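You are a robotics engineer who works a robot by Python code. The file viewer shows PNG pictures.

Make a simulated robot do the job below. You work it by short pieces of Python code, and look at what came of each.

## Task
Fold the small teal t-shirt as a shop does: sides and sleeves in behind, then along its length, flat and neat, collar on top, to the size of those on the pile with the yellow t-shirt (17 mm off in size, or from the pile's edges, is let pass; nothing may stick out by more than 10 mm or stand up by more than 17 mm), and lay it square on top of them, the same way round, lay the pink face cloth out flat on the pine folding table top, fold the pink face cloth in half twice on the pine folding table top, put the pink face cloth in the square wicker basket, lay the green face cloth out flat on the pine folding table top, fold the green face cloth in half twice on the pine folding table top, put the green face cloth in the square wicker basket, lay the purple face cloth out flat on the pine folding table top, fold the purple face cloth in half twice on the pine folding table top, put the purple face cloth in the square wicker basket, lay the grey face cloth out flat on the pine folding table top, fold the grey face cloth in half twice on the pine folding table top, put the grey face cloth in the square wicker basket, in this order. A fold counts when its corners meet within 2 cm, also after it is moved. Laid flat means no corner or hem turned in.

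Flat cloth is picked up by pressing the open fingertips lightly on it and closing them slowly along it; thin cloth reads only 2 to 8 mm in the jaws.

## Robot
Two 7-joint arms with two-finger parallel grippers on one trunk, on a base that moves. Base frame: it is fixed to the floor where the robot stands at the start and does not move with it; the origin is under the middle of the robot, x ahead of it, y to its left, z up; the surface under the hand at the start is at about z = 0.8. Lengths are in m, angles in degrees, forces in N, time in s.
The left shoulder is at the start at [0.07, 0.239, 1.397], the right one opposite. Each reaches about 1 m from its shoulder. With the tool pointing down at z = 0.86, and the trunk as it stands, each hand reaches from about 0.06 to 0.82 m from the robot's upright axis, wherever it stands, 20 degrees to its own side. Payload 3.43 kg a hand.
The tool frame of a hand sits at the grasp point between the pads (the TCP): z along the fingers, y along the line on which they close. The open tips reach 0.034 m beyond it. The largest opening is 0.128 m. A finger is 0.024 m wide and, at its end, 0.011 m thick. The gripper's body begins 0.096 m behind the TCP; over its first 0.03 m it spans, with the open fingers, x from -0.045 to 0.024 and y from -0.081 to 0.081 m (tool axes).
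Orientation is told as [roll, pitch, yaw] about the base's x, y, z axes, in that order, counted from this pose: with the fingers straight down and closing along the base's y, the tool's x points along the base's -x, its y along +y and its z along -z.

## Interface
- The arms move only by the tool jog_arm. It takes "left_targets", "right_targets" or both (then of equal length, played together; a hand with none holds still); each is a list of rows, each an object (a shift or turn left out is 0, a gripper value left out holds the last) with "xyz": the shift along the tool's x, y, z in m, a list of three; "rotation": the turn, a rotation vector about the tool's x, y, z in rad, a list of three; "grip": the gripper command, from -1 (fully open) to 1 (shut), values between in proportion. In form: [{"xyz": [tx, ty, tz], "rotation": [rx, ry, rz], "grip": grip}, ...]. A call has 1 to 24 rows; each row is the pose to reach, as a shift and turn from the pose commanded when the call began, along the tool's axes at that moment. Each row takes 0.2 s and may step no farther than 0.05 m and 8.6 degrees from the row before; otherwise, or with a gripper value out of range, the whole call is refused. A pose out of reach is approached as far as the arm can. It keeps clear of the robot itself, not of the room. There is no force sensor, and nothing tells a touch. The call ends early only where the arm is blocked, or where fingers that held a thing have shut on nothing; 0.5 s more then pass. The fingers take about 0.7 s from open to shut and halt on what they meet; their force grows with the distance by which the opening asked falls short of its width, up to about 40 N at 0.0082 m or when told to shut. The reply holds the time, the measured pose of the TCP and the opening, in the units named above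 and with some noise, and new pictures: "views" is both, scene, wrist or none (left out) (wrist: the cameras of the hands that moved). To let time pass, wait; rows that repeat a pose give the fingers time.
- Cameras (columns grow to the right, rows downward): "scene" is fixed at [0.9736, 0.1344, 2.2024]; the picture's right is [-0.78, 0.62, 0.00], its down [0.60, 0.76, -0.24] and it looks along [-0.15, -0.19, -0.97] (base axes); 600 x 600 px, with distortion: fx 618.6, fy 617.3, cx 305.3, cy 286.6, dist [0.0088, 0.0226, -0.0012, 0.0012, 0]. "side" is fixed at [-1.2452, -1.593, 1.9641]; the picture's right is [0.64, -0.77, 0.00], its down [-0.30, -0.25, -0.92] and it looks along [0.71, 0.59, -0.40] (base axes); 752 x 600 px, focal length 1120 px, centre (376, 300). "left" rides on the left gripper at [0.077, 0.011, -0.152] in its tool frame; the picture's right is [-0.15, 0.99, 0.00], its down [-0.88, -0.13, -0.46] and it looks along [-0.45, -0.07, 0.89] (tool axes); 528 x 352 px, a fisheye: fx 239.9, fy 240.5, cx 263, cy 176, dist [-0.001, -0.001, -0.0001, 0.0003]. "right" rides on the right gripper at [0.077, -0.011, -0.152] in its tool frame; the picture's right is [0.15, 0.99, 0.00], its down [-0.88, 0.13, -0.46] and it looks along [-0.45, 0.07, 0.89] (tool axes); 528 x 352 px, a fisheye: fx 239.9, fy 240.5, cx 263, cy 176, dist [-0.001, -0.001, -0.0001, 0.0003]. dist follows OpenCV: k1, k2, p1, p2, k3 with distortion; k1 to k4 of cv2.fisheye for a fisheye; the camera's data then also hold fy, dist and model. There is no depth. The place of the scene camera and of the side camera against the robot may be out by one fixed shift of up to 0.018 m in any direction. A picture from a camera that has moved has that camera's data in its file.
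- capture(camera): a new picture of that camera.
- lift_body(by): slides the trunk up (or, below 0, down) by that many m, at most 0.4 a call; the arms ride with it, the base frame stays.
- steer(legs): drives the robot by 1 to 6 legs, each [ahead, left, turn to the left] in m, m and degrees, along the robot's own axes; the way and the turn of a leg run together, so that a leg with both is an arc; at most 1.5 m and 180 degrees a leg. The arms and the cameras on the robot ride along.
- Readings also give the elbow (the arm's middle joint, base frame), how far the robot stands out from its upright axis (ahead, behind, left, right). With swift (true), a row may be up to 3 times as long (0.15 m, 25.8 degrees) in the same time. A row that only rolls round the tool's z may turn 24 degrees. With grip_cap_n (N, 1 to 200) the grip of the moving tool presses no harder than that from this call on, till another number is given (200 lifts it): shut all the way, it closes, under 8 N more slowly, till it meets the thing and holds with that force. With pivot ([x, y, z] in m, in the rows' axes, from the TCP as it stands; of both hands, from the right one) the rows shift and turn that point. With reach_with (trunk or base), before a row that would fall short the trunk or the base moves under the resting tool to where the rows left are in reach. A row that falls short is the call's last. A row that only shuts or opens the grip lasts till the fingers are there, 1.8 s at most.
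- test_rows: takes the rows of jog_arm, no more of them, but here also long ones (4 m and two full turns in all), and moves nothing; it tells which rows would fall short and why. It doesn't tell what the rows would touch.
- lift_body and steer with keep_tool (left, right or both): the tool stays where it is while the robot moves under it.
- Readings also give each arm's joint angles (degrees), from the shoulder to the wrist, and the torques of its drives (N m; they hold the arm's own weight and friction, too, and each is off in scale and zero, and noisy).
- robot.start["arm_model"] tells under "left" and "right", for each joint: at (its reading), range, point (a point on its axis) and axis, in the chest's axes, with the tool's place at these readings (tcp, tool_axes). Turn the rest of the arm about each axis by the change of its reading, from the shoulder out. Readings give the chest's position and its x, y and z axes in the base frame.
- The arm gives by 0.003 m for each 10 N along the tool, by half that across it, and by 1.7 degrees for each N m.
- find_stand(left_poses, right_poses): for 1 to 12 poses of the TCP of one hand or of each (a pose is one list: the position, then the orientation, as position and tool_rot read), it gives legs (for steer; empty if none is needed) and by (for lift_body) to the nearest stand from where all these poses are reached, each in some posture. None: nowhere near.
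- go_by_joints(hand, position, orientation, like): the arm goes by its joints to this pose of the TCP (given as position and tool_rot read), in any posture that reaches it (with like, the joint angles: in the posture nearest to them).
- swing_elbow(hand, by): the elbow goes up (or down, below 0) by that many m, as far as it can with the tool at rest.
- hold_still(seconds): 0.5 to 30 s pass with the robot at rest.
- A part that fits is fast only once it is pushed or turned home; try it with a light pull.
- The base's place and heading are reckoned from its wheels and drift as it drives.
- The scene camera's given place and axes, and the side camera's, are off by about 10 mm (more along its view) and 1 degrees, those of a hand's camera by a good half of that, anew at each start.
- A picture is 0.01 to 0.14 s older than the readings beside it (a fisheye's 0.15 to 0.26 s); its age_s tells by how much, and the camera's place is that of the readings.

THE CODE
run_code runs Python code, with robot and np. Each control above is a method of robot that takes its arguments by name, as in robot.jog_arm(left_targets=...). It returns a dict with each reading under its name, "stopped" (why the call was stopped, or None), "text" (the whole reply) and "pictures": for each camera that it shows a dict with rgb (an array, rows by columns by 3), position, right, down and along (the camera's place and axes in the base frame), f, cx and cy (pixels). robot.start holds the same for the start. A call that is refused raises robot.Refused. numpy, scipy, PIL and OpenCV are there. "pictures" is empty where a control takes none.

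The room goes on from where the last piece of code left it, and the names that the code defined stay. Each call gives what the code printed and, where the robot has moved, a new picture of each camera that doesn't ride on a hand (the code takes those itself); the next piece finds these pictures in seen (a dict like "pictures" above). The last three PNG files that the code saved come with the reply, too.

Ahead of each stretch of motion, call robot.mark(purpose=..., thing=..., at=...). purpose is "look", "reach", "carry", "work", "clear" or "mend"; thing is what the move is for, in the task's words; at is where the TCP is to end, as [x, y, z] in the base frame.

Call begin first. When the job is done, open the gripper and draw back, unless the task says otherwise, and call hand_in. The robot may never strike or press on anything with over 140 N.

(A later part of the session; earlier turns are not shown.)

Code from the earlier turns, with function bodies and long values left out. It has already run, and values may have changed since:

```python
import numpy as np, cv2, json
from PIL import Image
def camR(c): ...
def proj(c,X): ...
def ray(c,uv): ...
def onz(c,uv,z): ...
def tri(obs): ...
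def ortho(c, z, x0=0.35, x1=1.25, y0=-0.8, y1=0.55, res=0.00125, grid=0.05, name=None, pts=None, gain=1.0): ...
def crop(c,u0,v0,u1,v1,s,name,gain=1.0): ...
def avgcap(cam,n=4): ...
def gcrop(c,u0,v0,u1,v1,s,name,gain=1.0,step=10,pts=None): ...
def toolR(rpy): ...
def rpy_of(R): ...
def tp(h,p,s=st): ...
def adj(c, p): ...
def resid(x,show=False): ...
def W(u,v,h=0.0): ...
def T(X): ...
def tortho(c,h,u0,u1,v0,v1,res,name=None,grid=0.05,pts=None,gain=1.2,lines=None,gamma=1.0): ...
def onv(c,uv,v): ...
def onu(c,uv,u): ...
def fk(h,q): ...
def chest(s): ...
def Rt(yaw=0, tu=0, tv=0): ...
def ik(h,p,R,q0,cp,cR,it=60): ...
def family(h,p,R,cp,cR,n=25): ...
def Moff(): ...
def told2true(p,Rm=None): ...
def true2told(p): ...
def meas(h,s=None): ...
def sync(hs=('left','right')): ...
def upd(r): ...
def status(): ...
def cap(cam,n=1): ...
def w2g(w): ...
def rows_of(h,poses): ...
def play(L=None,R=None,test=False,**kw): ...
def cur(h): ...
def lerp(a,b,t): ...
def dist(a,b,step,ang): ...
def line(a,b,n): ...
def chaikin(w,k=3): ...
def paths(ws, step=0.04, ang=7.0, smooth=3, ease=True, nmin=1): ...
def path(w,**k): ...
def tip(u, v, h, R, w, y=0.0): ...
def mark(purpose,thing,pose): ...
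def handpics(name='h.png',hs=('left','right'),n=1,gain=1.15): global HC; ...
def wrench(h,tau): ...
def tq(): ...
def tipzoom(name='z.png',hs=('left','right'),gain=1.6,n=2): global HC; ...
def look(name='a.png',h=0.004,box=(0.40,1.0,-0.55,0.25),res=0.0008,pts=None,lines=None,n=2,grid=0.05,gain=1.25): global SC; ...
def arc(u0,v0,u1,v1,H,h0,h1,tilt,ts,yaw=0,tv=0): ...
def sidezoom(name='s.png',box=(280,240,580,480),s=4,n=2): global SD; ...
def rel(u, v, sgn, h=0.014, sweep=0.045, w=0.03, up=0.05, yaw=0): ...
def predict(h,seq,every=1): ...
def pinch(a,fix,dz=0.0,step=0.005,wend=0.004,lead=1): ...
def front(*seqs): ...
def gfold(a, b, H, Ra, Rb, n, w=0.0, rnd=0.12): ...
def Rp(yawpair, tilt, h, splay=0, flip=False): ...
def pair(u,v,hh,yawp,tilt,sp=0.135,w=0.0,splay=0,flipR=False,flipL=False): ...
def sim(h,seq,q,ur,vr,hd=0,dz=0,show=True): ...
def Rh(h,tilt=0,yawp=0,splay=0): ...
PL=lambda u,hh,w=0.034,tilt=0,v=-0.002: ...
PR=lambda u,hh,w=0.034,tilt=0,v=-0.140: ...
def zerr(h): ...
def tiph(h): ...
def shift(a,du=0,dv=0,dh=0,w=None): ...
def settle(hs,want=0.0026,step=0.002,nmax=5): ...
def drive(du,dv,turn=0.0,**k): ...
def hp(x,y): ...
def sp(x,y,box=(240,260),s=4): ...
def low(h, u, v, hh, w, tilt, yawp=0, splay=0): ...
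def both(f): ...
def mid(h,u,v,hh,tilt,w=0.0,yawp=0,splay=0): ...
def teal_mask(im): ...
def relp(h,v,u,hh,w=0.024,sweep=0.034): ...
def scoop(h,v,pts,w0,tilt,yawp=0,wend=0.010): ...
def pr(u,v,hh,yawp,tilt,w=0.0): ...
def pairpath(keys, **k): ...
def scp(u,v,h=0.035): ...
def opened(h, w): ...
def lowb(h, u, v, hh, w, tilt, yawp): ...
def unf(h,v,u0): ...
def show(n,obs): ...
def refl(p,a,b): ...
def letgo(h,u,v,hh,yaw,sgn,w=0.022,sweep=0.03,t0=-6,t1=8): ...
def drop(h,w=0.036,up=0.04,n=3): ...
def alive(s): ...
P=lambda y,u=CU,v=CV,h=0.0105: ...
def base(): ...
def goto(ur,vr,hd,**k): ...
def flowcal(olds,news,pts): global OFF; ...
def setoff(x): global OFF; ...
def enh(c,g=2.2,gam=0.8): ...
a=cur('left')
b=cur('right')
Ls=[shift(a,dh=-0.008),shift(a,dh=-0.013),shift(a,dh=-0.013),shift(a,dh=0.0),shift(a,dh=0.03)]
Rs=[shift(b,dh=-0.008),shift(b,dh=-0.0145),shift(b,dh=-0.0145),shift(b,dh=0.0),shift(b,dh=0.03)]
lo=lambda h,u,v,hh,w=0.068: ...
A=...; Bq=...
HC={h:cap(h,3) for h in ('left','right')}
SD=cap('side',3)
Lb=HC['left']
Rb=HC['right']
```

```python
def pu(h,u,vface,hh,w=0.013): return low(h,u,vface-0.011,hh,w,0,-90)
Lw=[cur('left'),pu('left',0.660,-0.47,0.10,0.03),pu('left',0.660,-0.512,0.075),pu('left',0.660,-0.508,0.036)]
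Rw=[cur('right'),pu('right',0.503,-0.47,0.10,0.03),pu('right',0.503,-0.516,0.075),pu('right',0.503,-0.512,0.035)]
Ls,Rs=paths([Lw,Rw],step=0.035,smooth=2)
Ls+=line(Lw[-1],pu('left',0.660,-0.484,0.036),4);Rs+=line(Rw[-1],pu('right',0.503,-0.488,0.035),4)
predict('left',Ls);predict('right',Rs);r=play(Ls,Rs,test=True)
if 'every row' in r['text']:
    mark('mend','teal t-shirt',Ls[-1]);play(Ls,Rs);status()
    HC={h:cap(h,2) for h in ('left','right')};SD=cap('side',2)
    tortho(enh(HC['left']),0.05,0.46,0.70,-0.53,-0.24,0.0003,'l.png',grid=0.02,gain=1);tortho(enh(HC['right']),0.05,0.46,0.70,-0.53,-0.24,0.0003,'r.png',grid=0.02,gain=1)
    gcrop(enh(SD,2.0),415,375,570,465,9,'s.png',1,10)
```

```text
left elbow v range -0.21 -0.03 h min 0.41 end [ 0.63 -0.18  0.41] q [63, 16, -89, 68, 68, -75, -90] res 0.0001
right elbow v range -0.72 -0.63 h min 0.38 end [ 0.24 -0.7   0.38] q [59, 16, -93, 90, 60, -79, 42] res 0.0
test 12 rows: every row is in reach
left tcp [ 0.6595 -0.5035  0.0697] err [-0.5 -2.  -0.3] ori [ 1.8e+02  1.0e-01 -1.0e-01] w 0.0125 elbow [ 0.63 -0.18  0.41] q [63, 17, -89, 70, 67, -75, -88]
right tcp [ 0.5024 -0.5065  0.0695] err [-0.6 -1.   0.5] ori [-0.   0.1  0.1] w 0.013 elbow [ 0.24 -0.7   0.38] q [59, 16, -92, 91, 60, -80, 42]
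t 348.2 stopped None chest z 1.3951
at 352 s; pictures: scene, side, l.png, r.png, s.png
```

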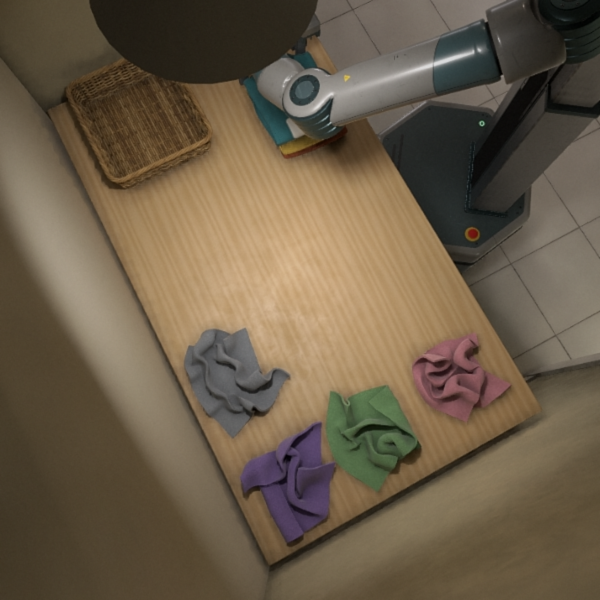

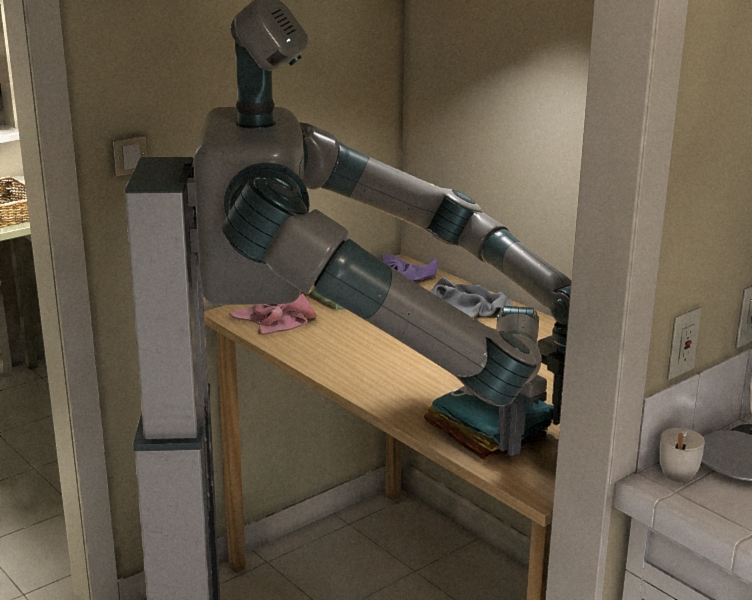

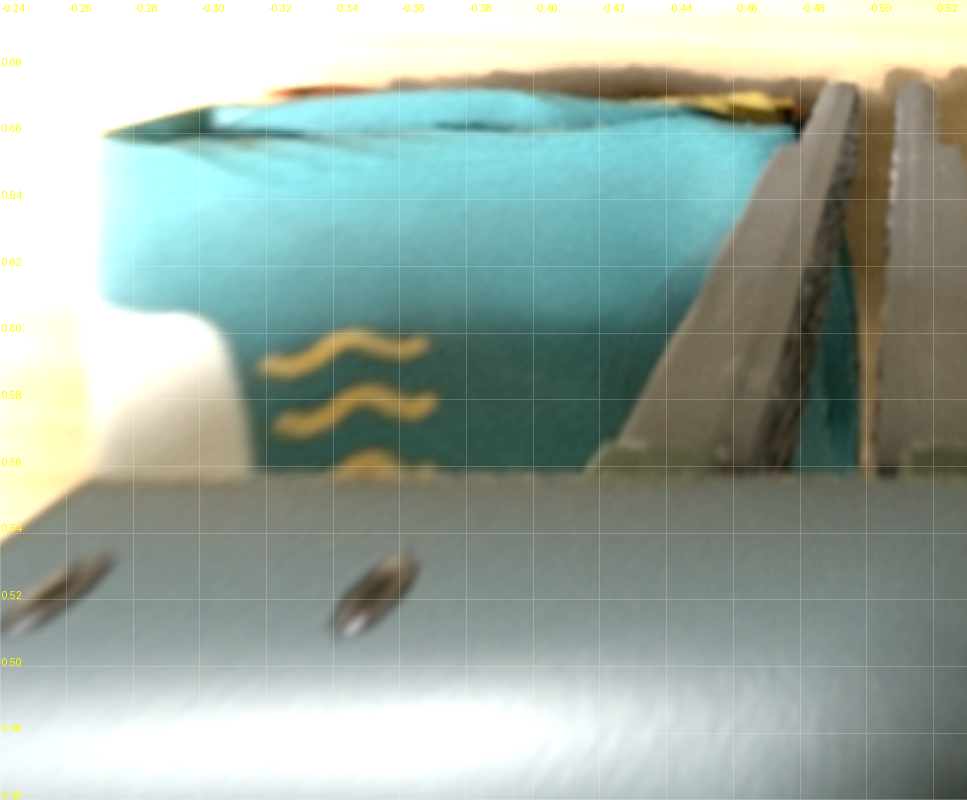

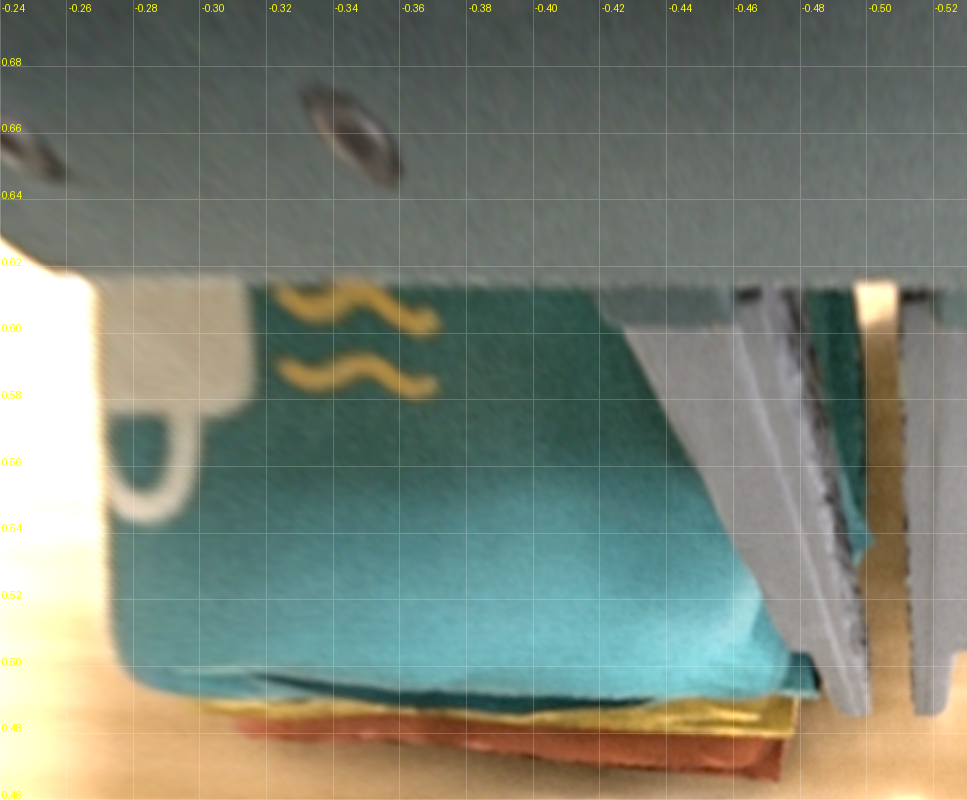

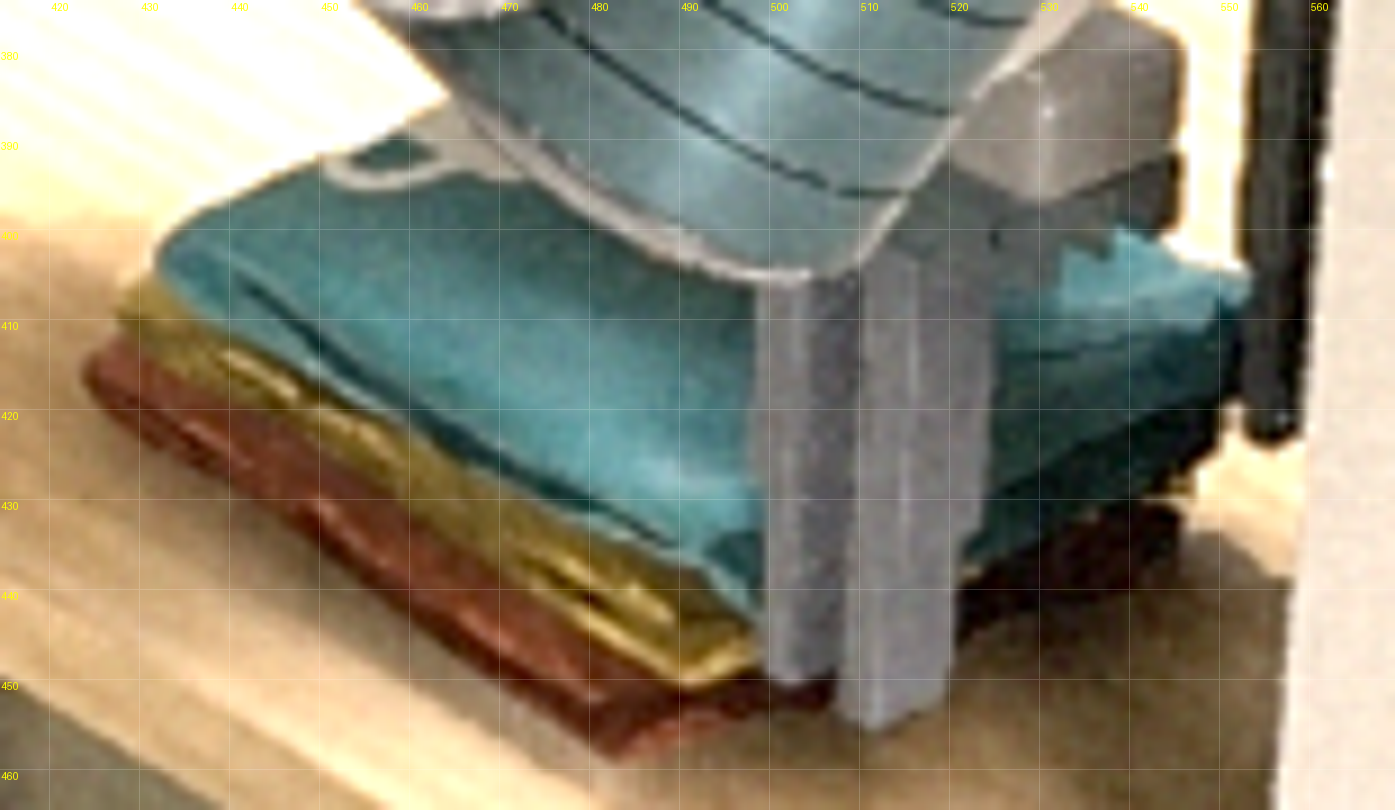

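```python
def fence(vface,hh,w=0.013,u=0.577): return low('left',u,vface+0.011+w,hh,w,0,-90)
def wide(vface,hh,u=0.583): return tip(u,vface-0.012,hh,Rt(90,0,0),0.127)
Lw=[cur('left'),pu('left',0.660,-0.494,0.04),pu('left',0.660,-0.492,0.10),fence(-0.30,0.115,u=0.60),fence(-0.262,0.10),fence(-0.262,0.08)]
Rw=[cur('right'),pu('right',0.503,-0.498,0.04),pu('right',0.503,-0.498,0.085),tip(0.52,-0.51,0.095,Rt(30,0,0),0.08),wide(-0.503,0.09),wide(-0.503,0.075)]
Ls,Rs=paths([Lw,Rw],step=0.04,ang=7.5,smooth=2)
predict('left',Ls);predict('right',Rs+[wide(-0.47,0.036)]);r=play(Ls,Rs,test=True)
if 'every row' in r['text']:
    mark('mend','teal t-shirt',wide(-0.475,0.036));play(Ls,Rs);status();handpics(n=3,gain=1.5);SD=cap('side',2)
    tortho(enh(HC['left'],1.5),0.028,0.46,0.70,-0.53,-0.24,0.0003,'l.png',grid=0.02,gain=1);tortho(enh(HC['right']),0.05,0.46,0.70,-0.53,-0.24,0.0003,'r.png',grid=0.02,gain=1)
```

```text
left elbow v range -0.19 0.07 h min 0.41 end [0.66 0.07 0.44] q [57, 51, -92, 121, 58, -78, -70] res 0.0001
right elbow v range -0.72 -0.65 h min 0.39 end [ 0.31 -0.65  0.42] q [67, 4, -101, 72, 71, -72, -52] res 0.0002
test 16 rows: every row is in reach
left tcp [ 0.5769 -0.2449  0.114 ] err [-0.1 -0.4  0. ] ori [ 1.8e+02  1.0e-01 -1.0e-01] w 0.0125 elbow [0.66 0.07 0.44] q [58, 51, -93, 121, 58, -78, -69]
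right tcp [ 0.5825 -0.5163  0.1094] err [-0.5 -1.3  0.4] ori [90.  -0.3 -0.1] w 0.1259 elbow [ 0.3  -0.68  0.45] q [70, 8, -99, 77, 72, -74, -53]
t 360.1 stopped None chest z 1.3956
at 360 s; pictures: scene, side, h.png, l.png, r.png
```

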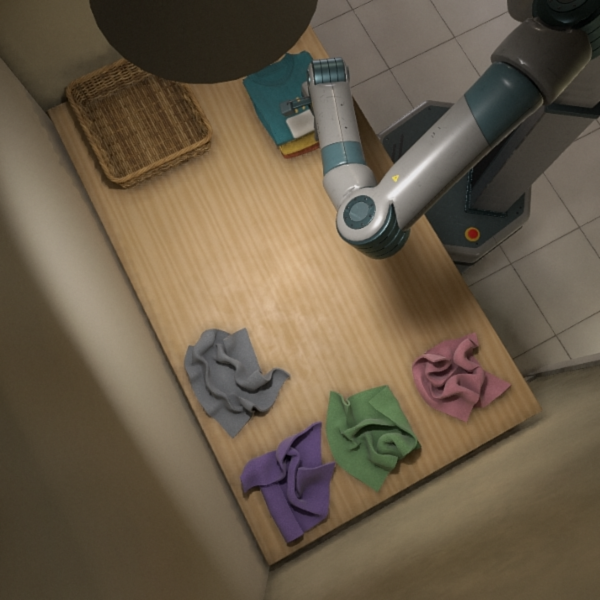

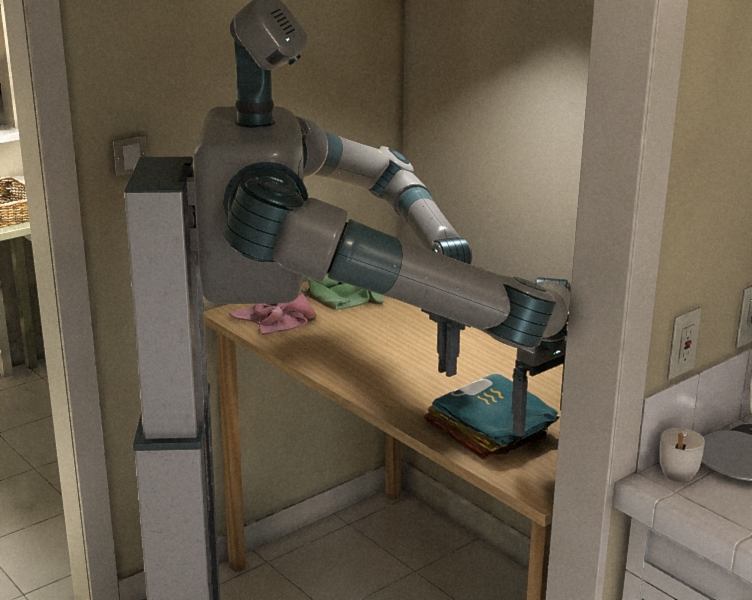

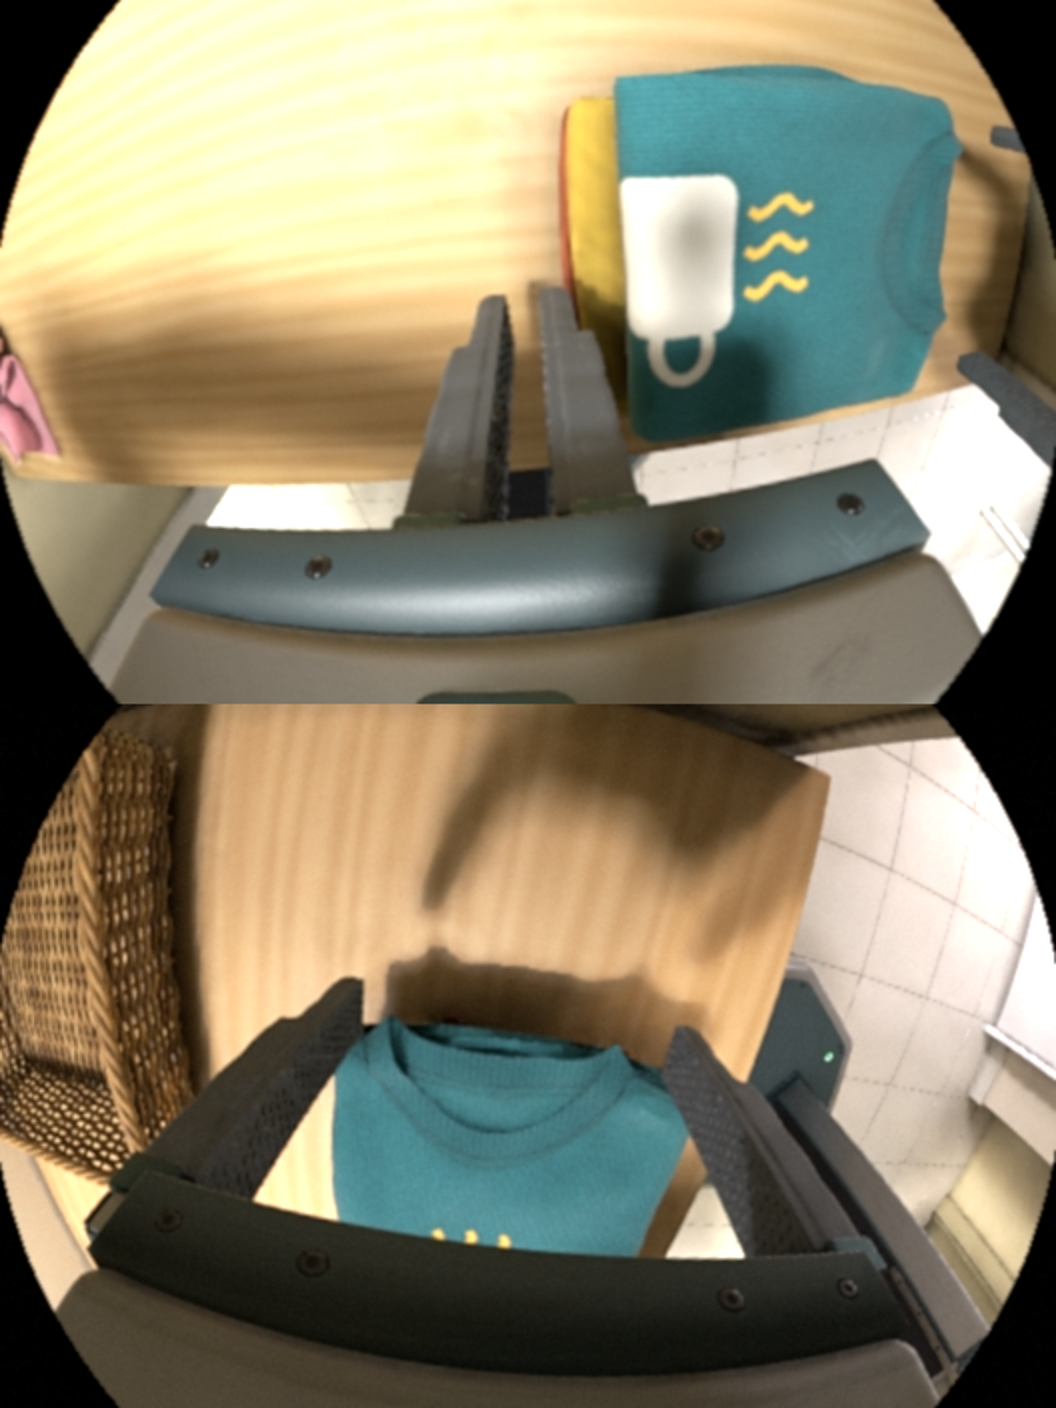

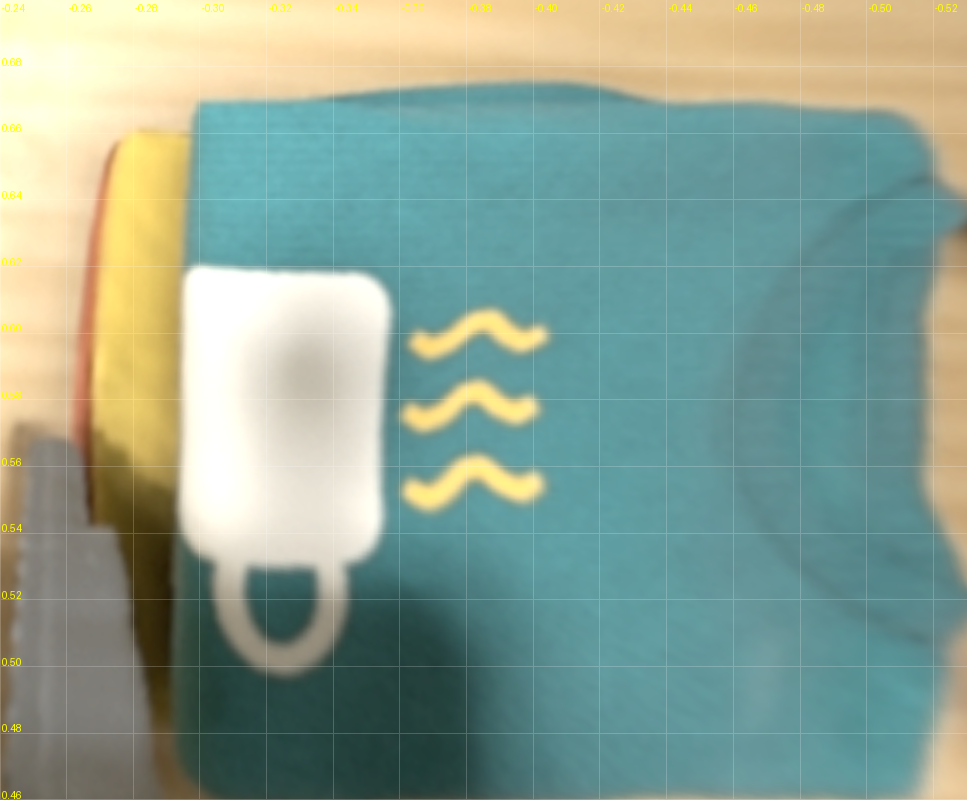

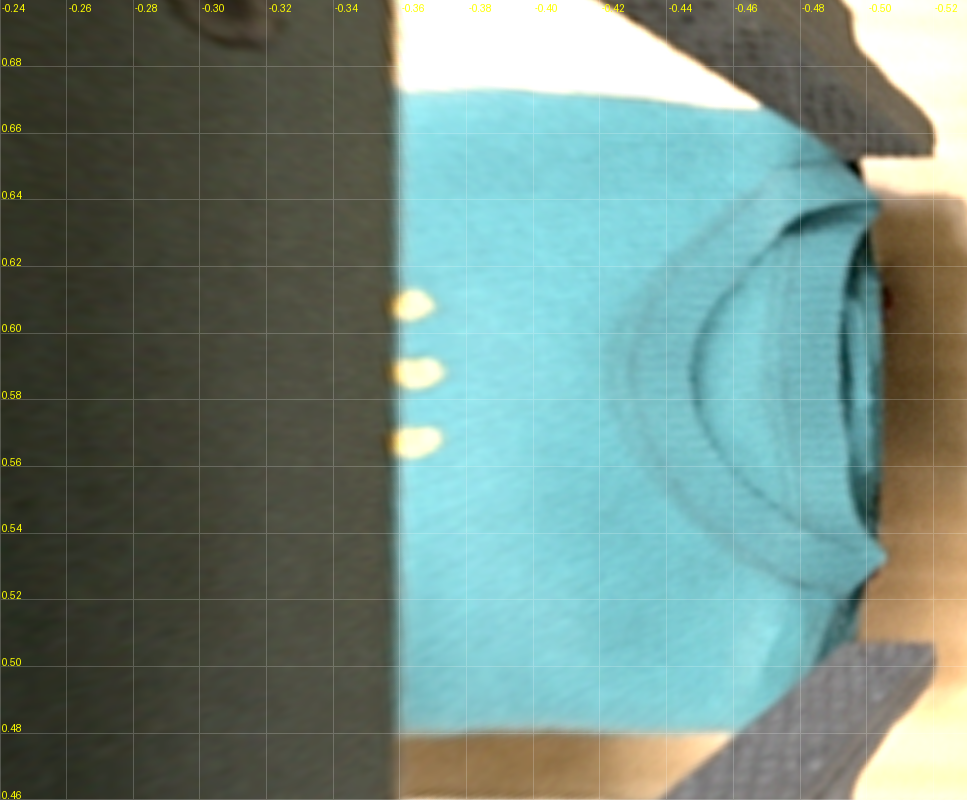

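```python
Ls=line(cur('left'),fence(-0.260,0.03),2)+[fence(-0.263,0.0195),fence(-0.2665,0.0195)]
Rs=line(cur('right'),wide(-0.505,0.037,0.582),3)+[wide(-0.502,0.037,0.582)]+line(wide(-0.502,0.037,0.582),wide(-0.474,0.0375,0.582),5)
play(Ls,Rs);status();HC={h:cap(h,2) for h in ('left','right')};SD=cap('side',2)
tortho(enh(HC['left'],1.5),0.05,0.46,0.70,-0.53,-0.24,0.0003,'l.png',grid=0.02,gain=1);tortho(enh(HC['right'],1.7),0.05,0.46,0.70,-0.53,-0.24,0.0003,'r.png',grid=0.02,gain=1)
gcrop(enh(SD,2.0),415,375,570,465,9,'s.png',1,10)
```

```text
left tcp [ 0.5771 -0.2485  0.0528] err [ 0.1  0.5 -0.7] ori [-1.799e+02  4.000e-01 -1.000e-01] w 0.0122 elbow [0.65 0.06 0.41] q [53, 48, -94, 114, 53, -73, -71]
right tcp [ 0.5817 -0.4917  0.0742] err [-0.3 -5.7  2.7] ori [90.2 -0.9  0.1] w 0.1264 elbow [ 0.31 -0.66  0.43] q [67, 5, -101, 74, 70, -72, -52]
t 362.4 stopped None chest z 1.3963
at 363 s; pictures: scene, side, l.png, r.png, s.png
```

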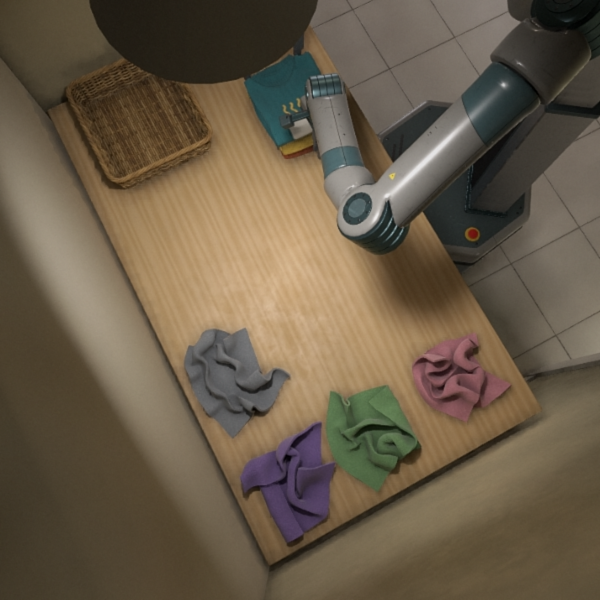

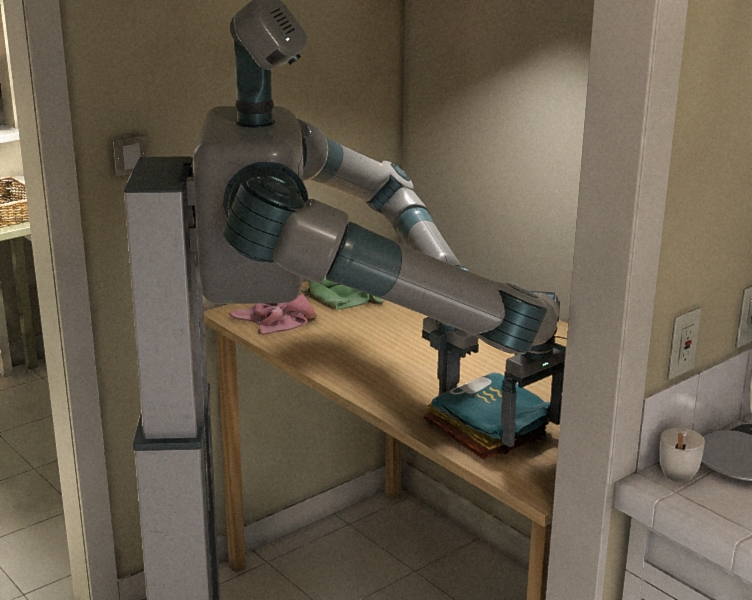

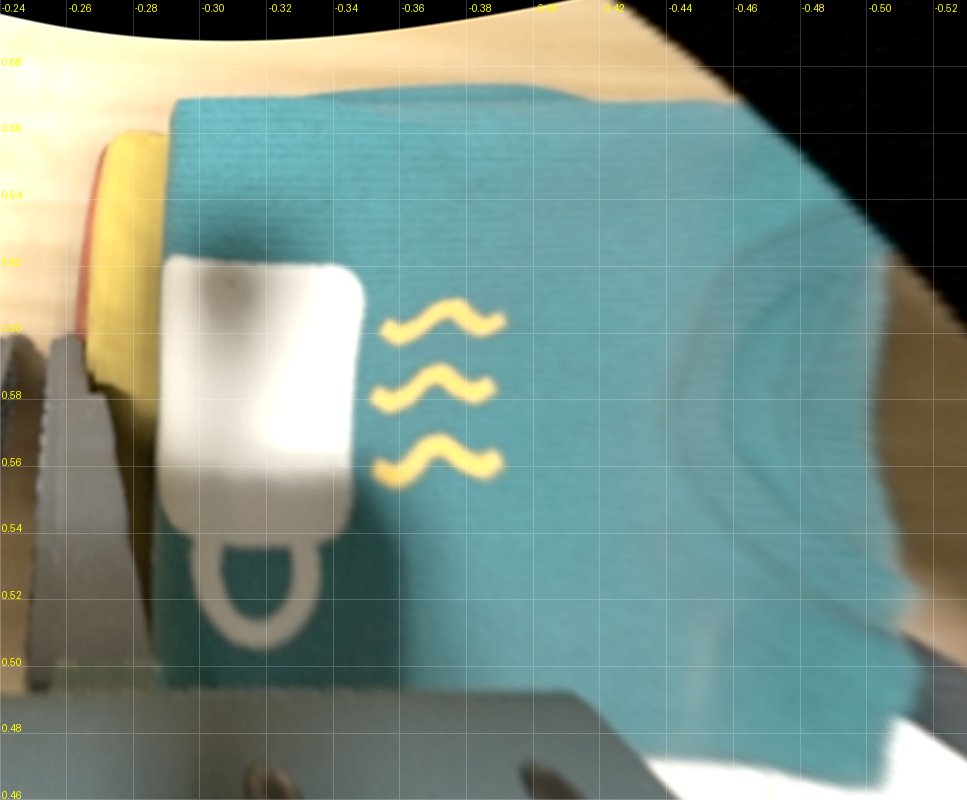

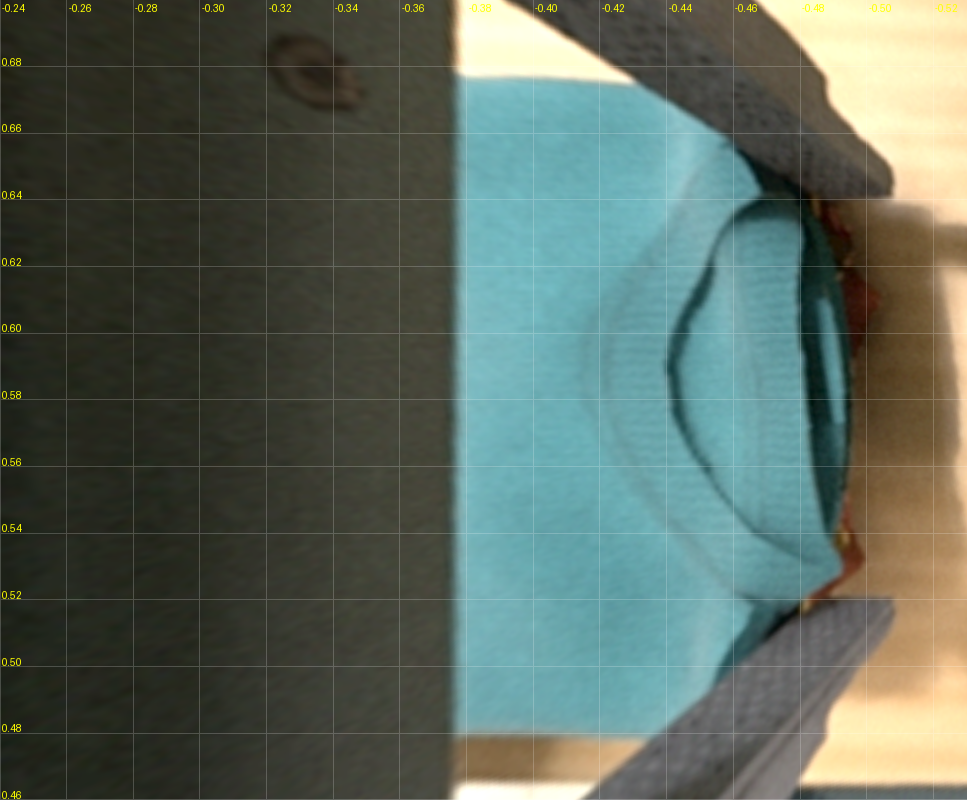

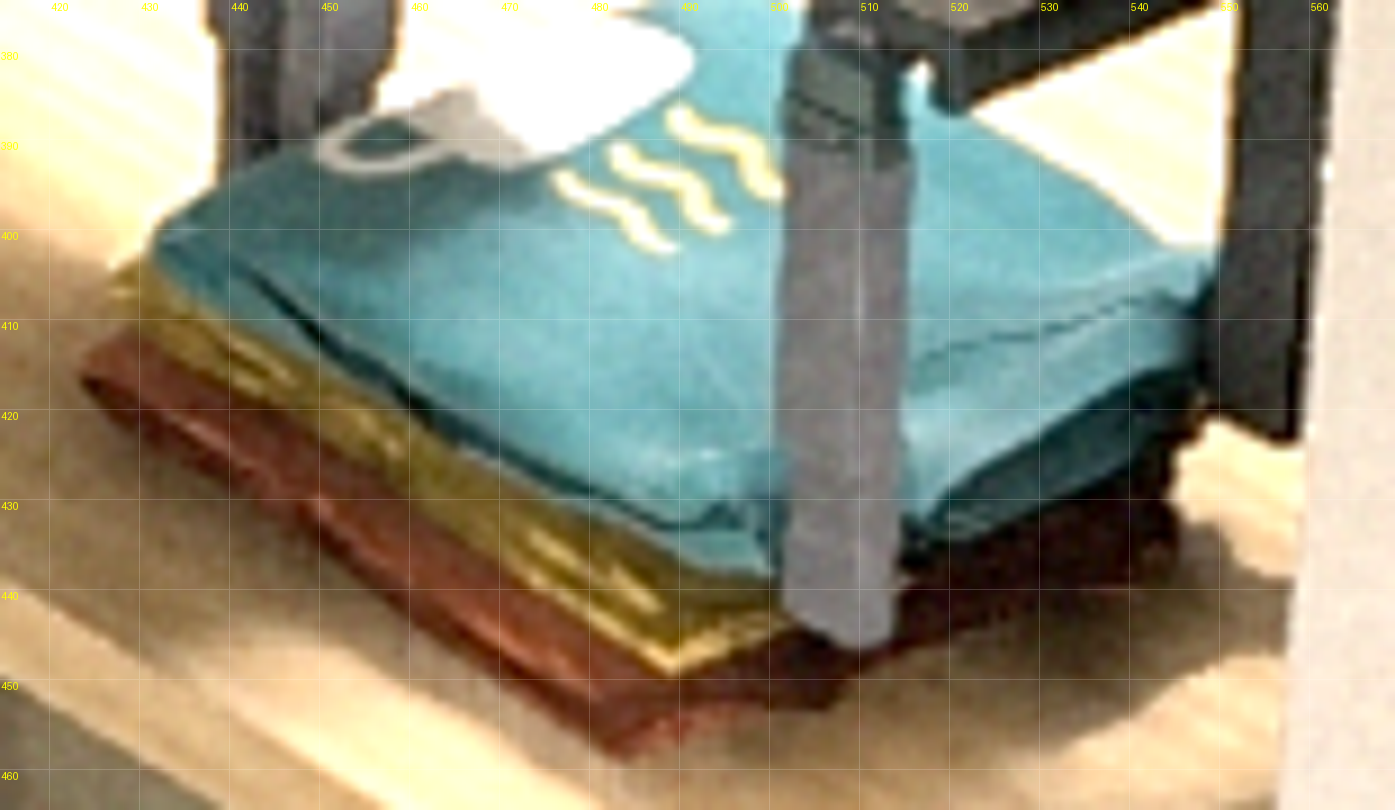

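```python
def fence2(v,hh,t,w=0.013,u=0.577): return tip(u,v,hh,Rh('left',t,-90),w,y=w/2+0.011)
def widec(v,hh,u=0.578): return tip(u,v,hh,Rt(90,0,0),0.120)
Rw=[cur('right'),wide(-0.500,0.042,0.582),wide(-0.500,0.10,0.582),widec(-0.40,0.115),widec(-0.333,0.10),widec(-0.333,0.075)]
Lw=[cur('left'),fence2(-0.262,0.022,0),fence2(-0.262,0.028,12),fence2(-0.263,0.031,26),fence2(-0.2655,0.031,28),fence2(-0.2655,0.031,28)]
Ls,Rs=paths([Lw,Rw],step=0.035,ang=7,smooth=2)
predict('left',Ls);predict('right',Rs);r=play(Ls,Rs+[widec(-0.315,0.047)],test=True)
if 'every row' in r['text']:
    mark('mend','teal t-shirt',widec(-0.32,0.047));play(Ls,Rs);status();handpics(n=2,gain=1.5);sidezoom(box=(415,365,570,465),s=8)
```

```text
left elbow v range 0.06 0.17 h min 0.41 end [0.61 0.17 0.42] q [42, 62, -90, 117, 38, -38, -73] res 0.0001
right elbow v range -0.68 -0.58 h min 0.43 end [ 0.36 -0.58  0.43] q [67, -7, -101, 77, 69, -77, -37] res 0.0
test 10 rows: every row is in reach
left tcp [ 0.5771 -0.2352  0.0525] err [ 0.1 -1.1 -0.3] ori [-1.799e+02 -2.790e+01 -1.000e-01] w 0.0125 elbow [0.61 0.17 0.42] q [41, 62, -90, 118, 37, -38, -72]
right tcp [ 0.5768 -0.3344  0.1095] err [-1.2 -1.4  0.5] ori [90.1  0.  -0.2] w 0.1221 elbow [ 0.36 -0.58  0.43] q [68, -7, -102, 79, 69, -77, -36]
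t 365.6 stopped None chest z 1.3957
at 366 s; pictures: scene, side, h.png, s.png
```

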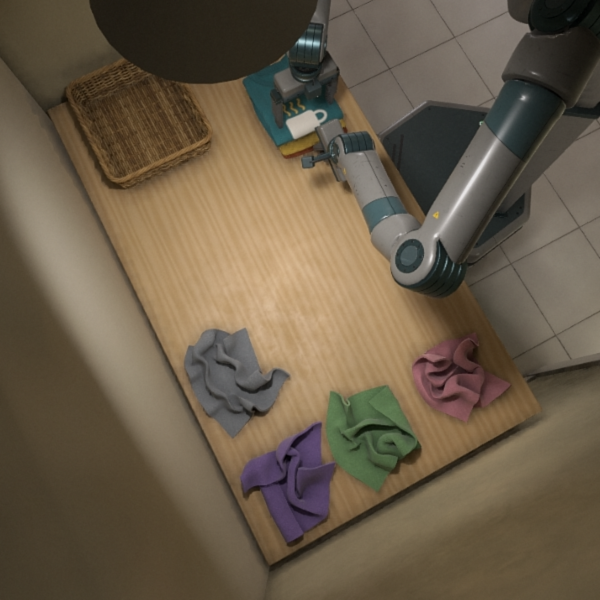

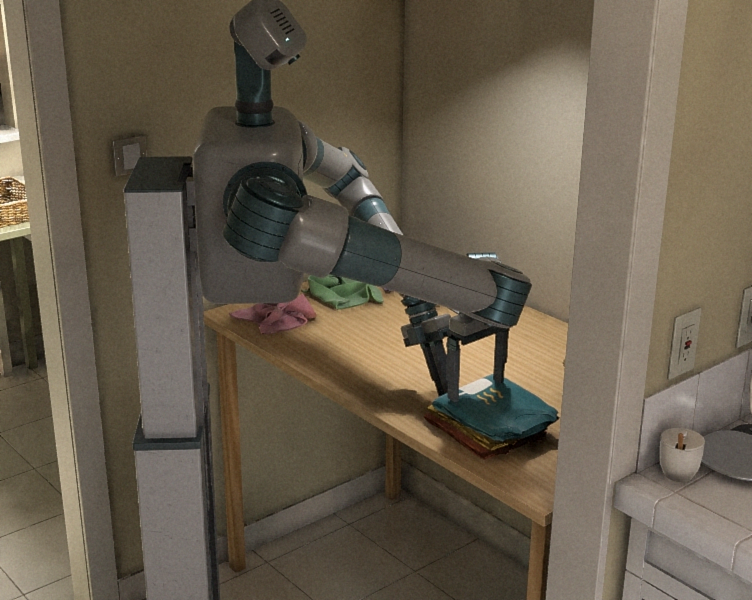

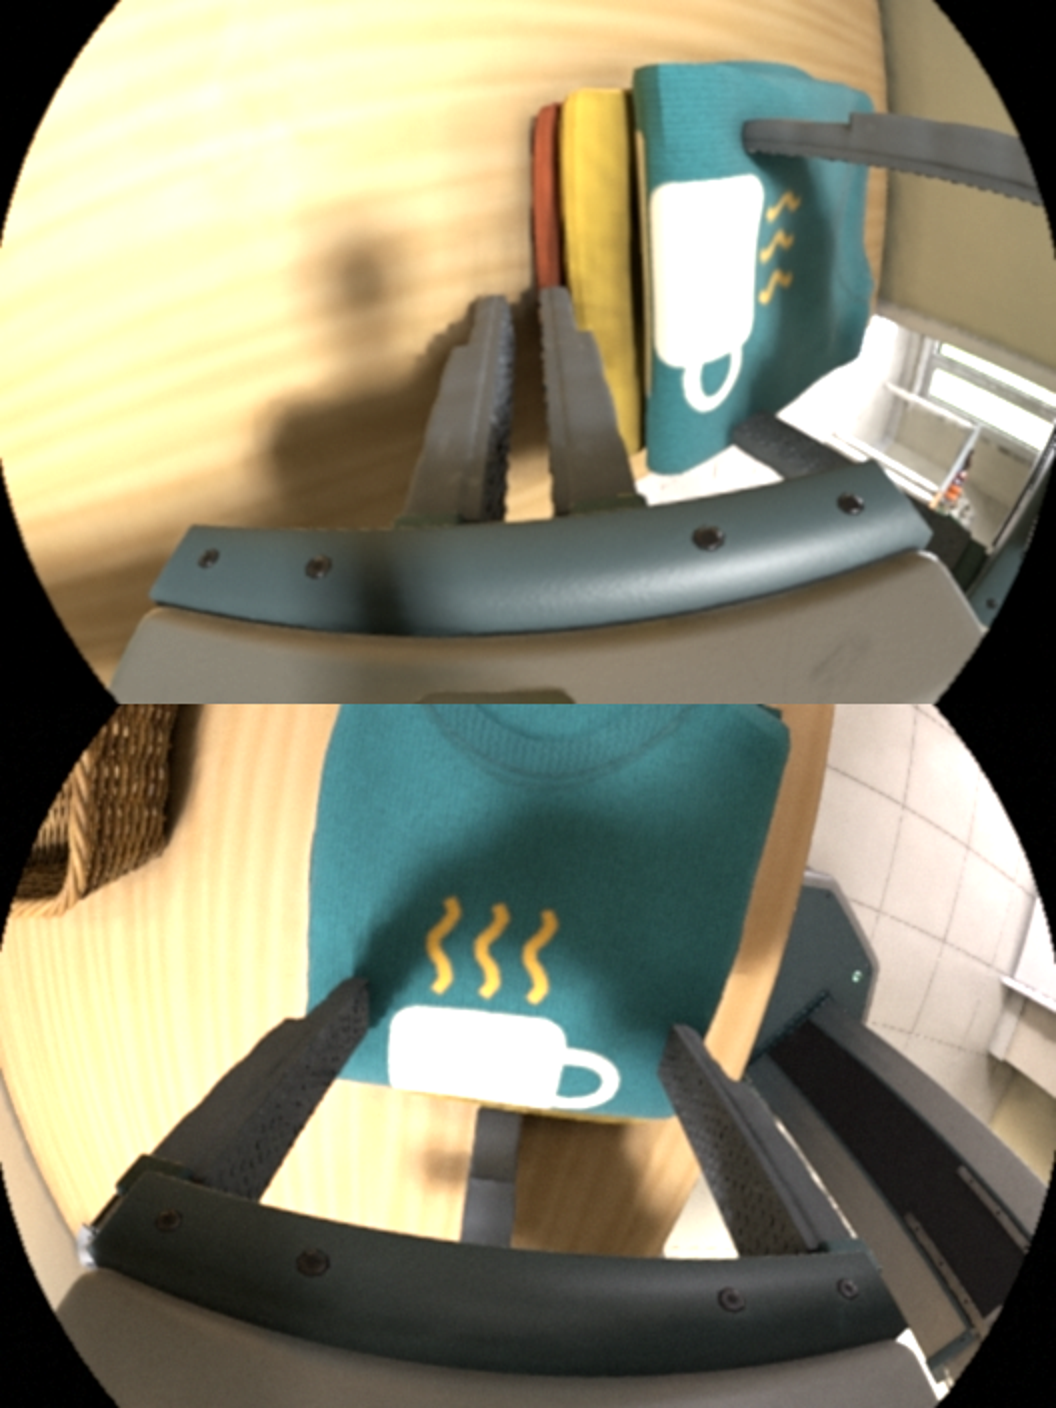

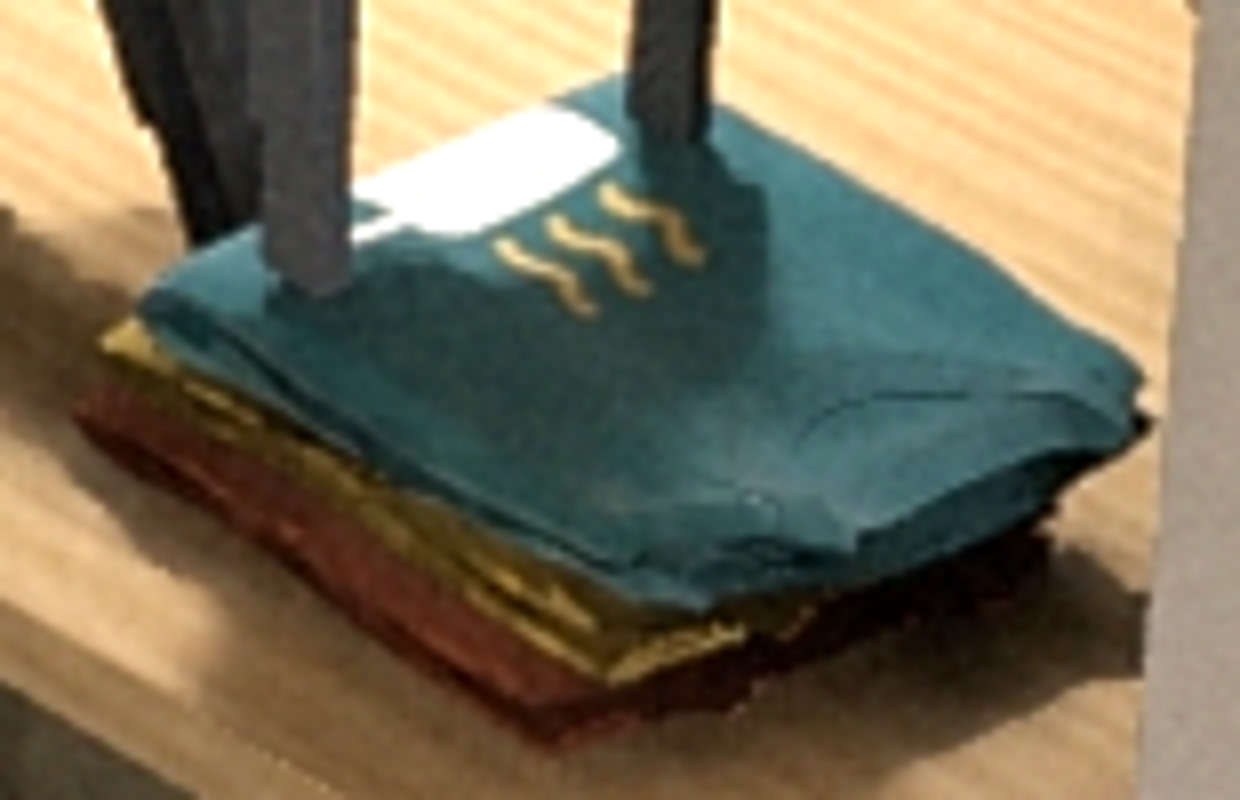

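```python
SDa=cap('side',4);HCa=HC
play(None,line(cur('right'),widec(-0.333,0.054),2)+[widec(-0.333,0.049)]);settle(['right'],want=0.0018,step=0.002,nmax=4)
SDb=cap('side',2);HCb=cap('left',2)
a=cur('right');play(None,line(a,shift(a,dv=0.013),3));status()
SD=cap('side',2);HC={h:cap(h,2) for h in ('left','right')}
ims=[np.array(Image.fromarray(enh(c,1.7)['rgb'][368:463,418:565]).resize((147*5,95*5),Image.BICUBIC)) for c in (SDa,SDb,SD)]
Image.fromarray(np.vstack(ims)).save('s.png')
ims=[np.array(Image.fromarray(enh(c,1.1,1)['rgb'][20:250,255:450]).resize((195*3,230*3),Image.BICUBIC)) for c in (HCa['left'],HCb,HC['left'])]
Image.fromarray(np.hstack(ims)).save('l.png')
```

```text
[('right', 53.2, 4.2)]
left tcp [ 0.5765 -0.236   0.0526] err [-0.5 -2.  -0.2] ori [-1.799e+02 -2.790e+01 -1.000e-01] w 0.0125 elbow [0.61 0.17 0.42] q [41, 62, -90, 118, 37, -38, -72]
right tcp [ 0.5779 -0.3234  0.0866] err [-0.1 -3.4  3.6] ori [90.1 -0.5 -0.1] w 0.1189 elbow [ 0.36 -0.56  0.42] q [65, -9, -103, 75, 68, -76, -36]
t 367.8 stopped None chest z 1.3957
at 371 s; pictures: scene, side, s.png, l.png
```

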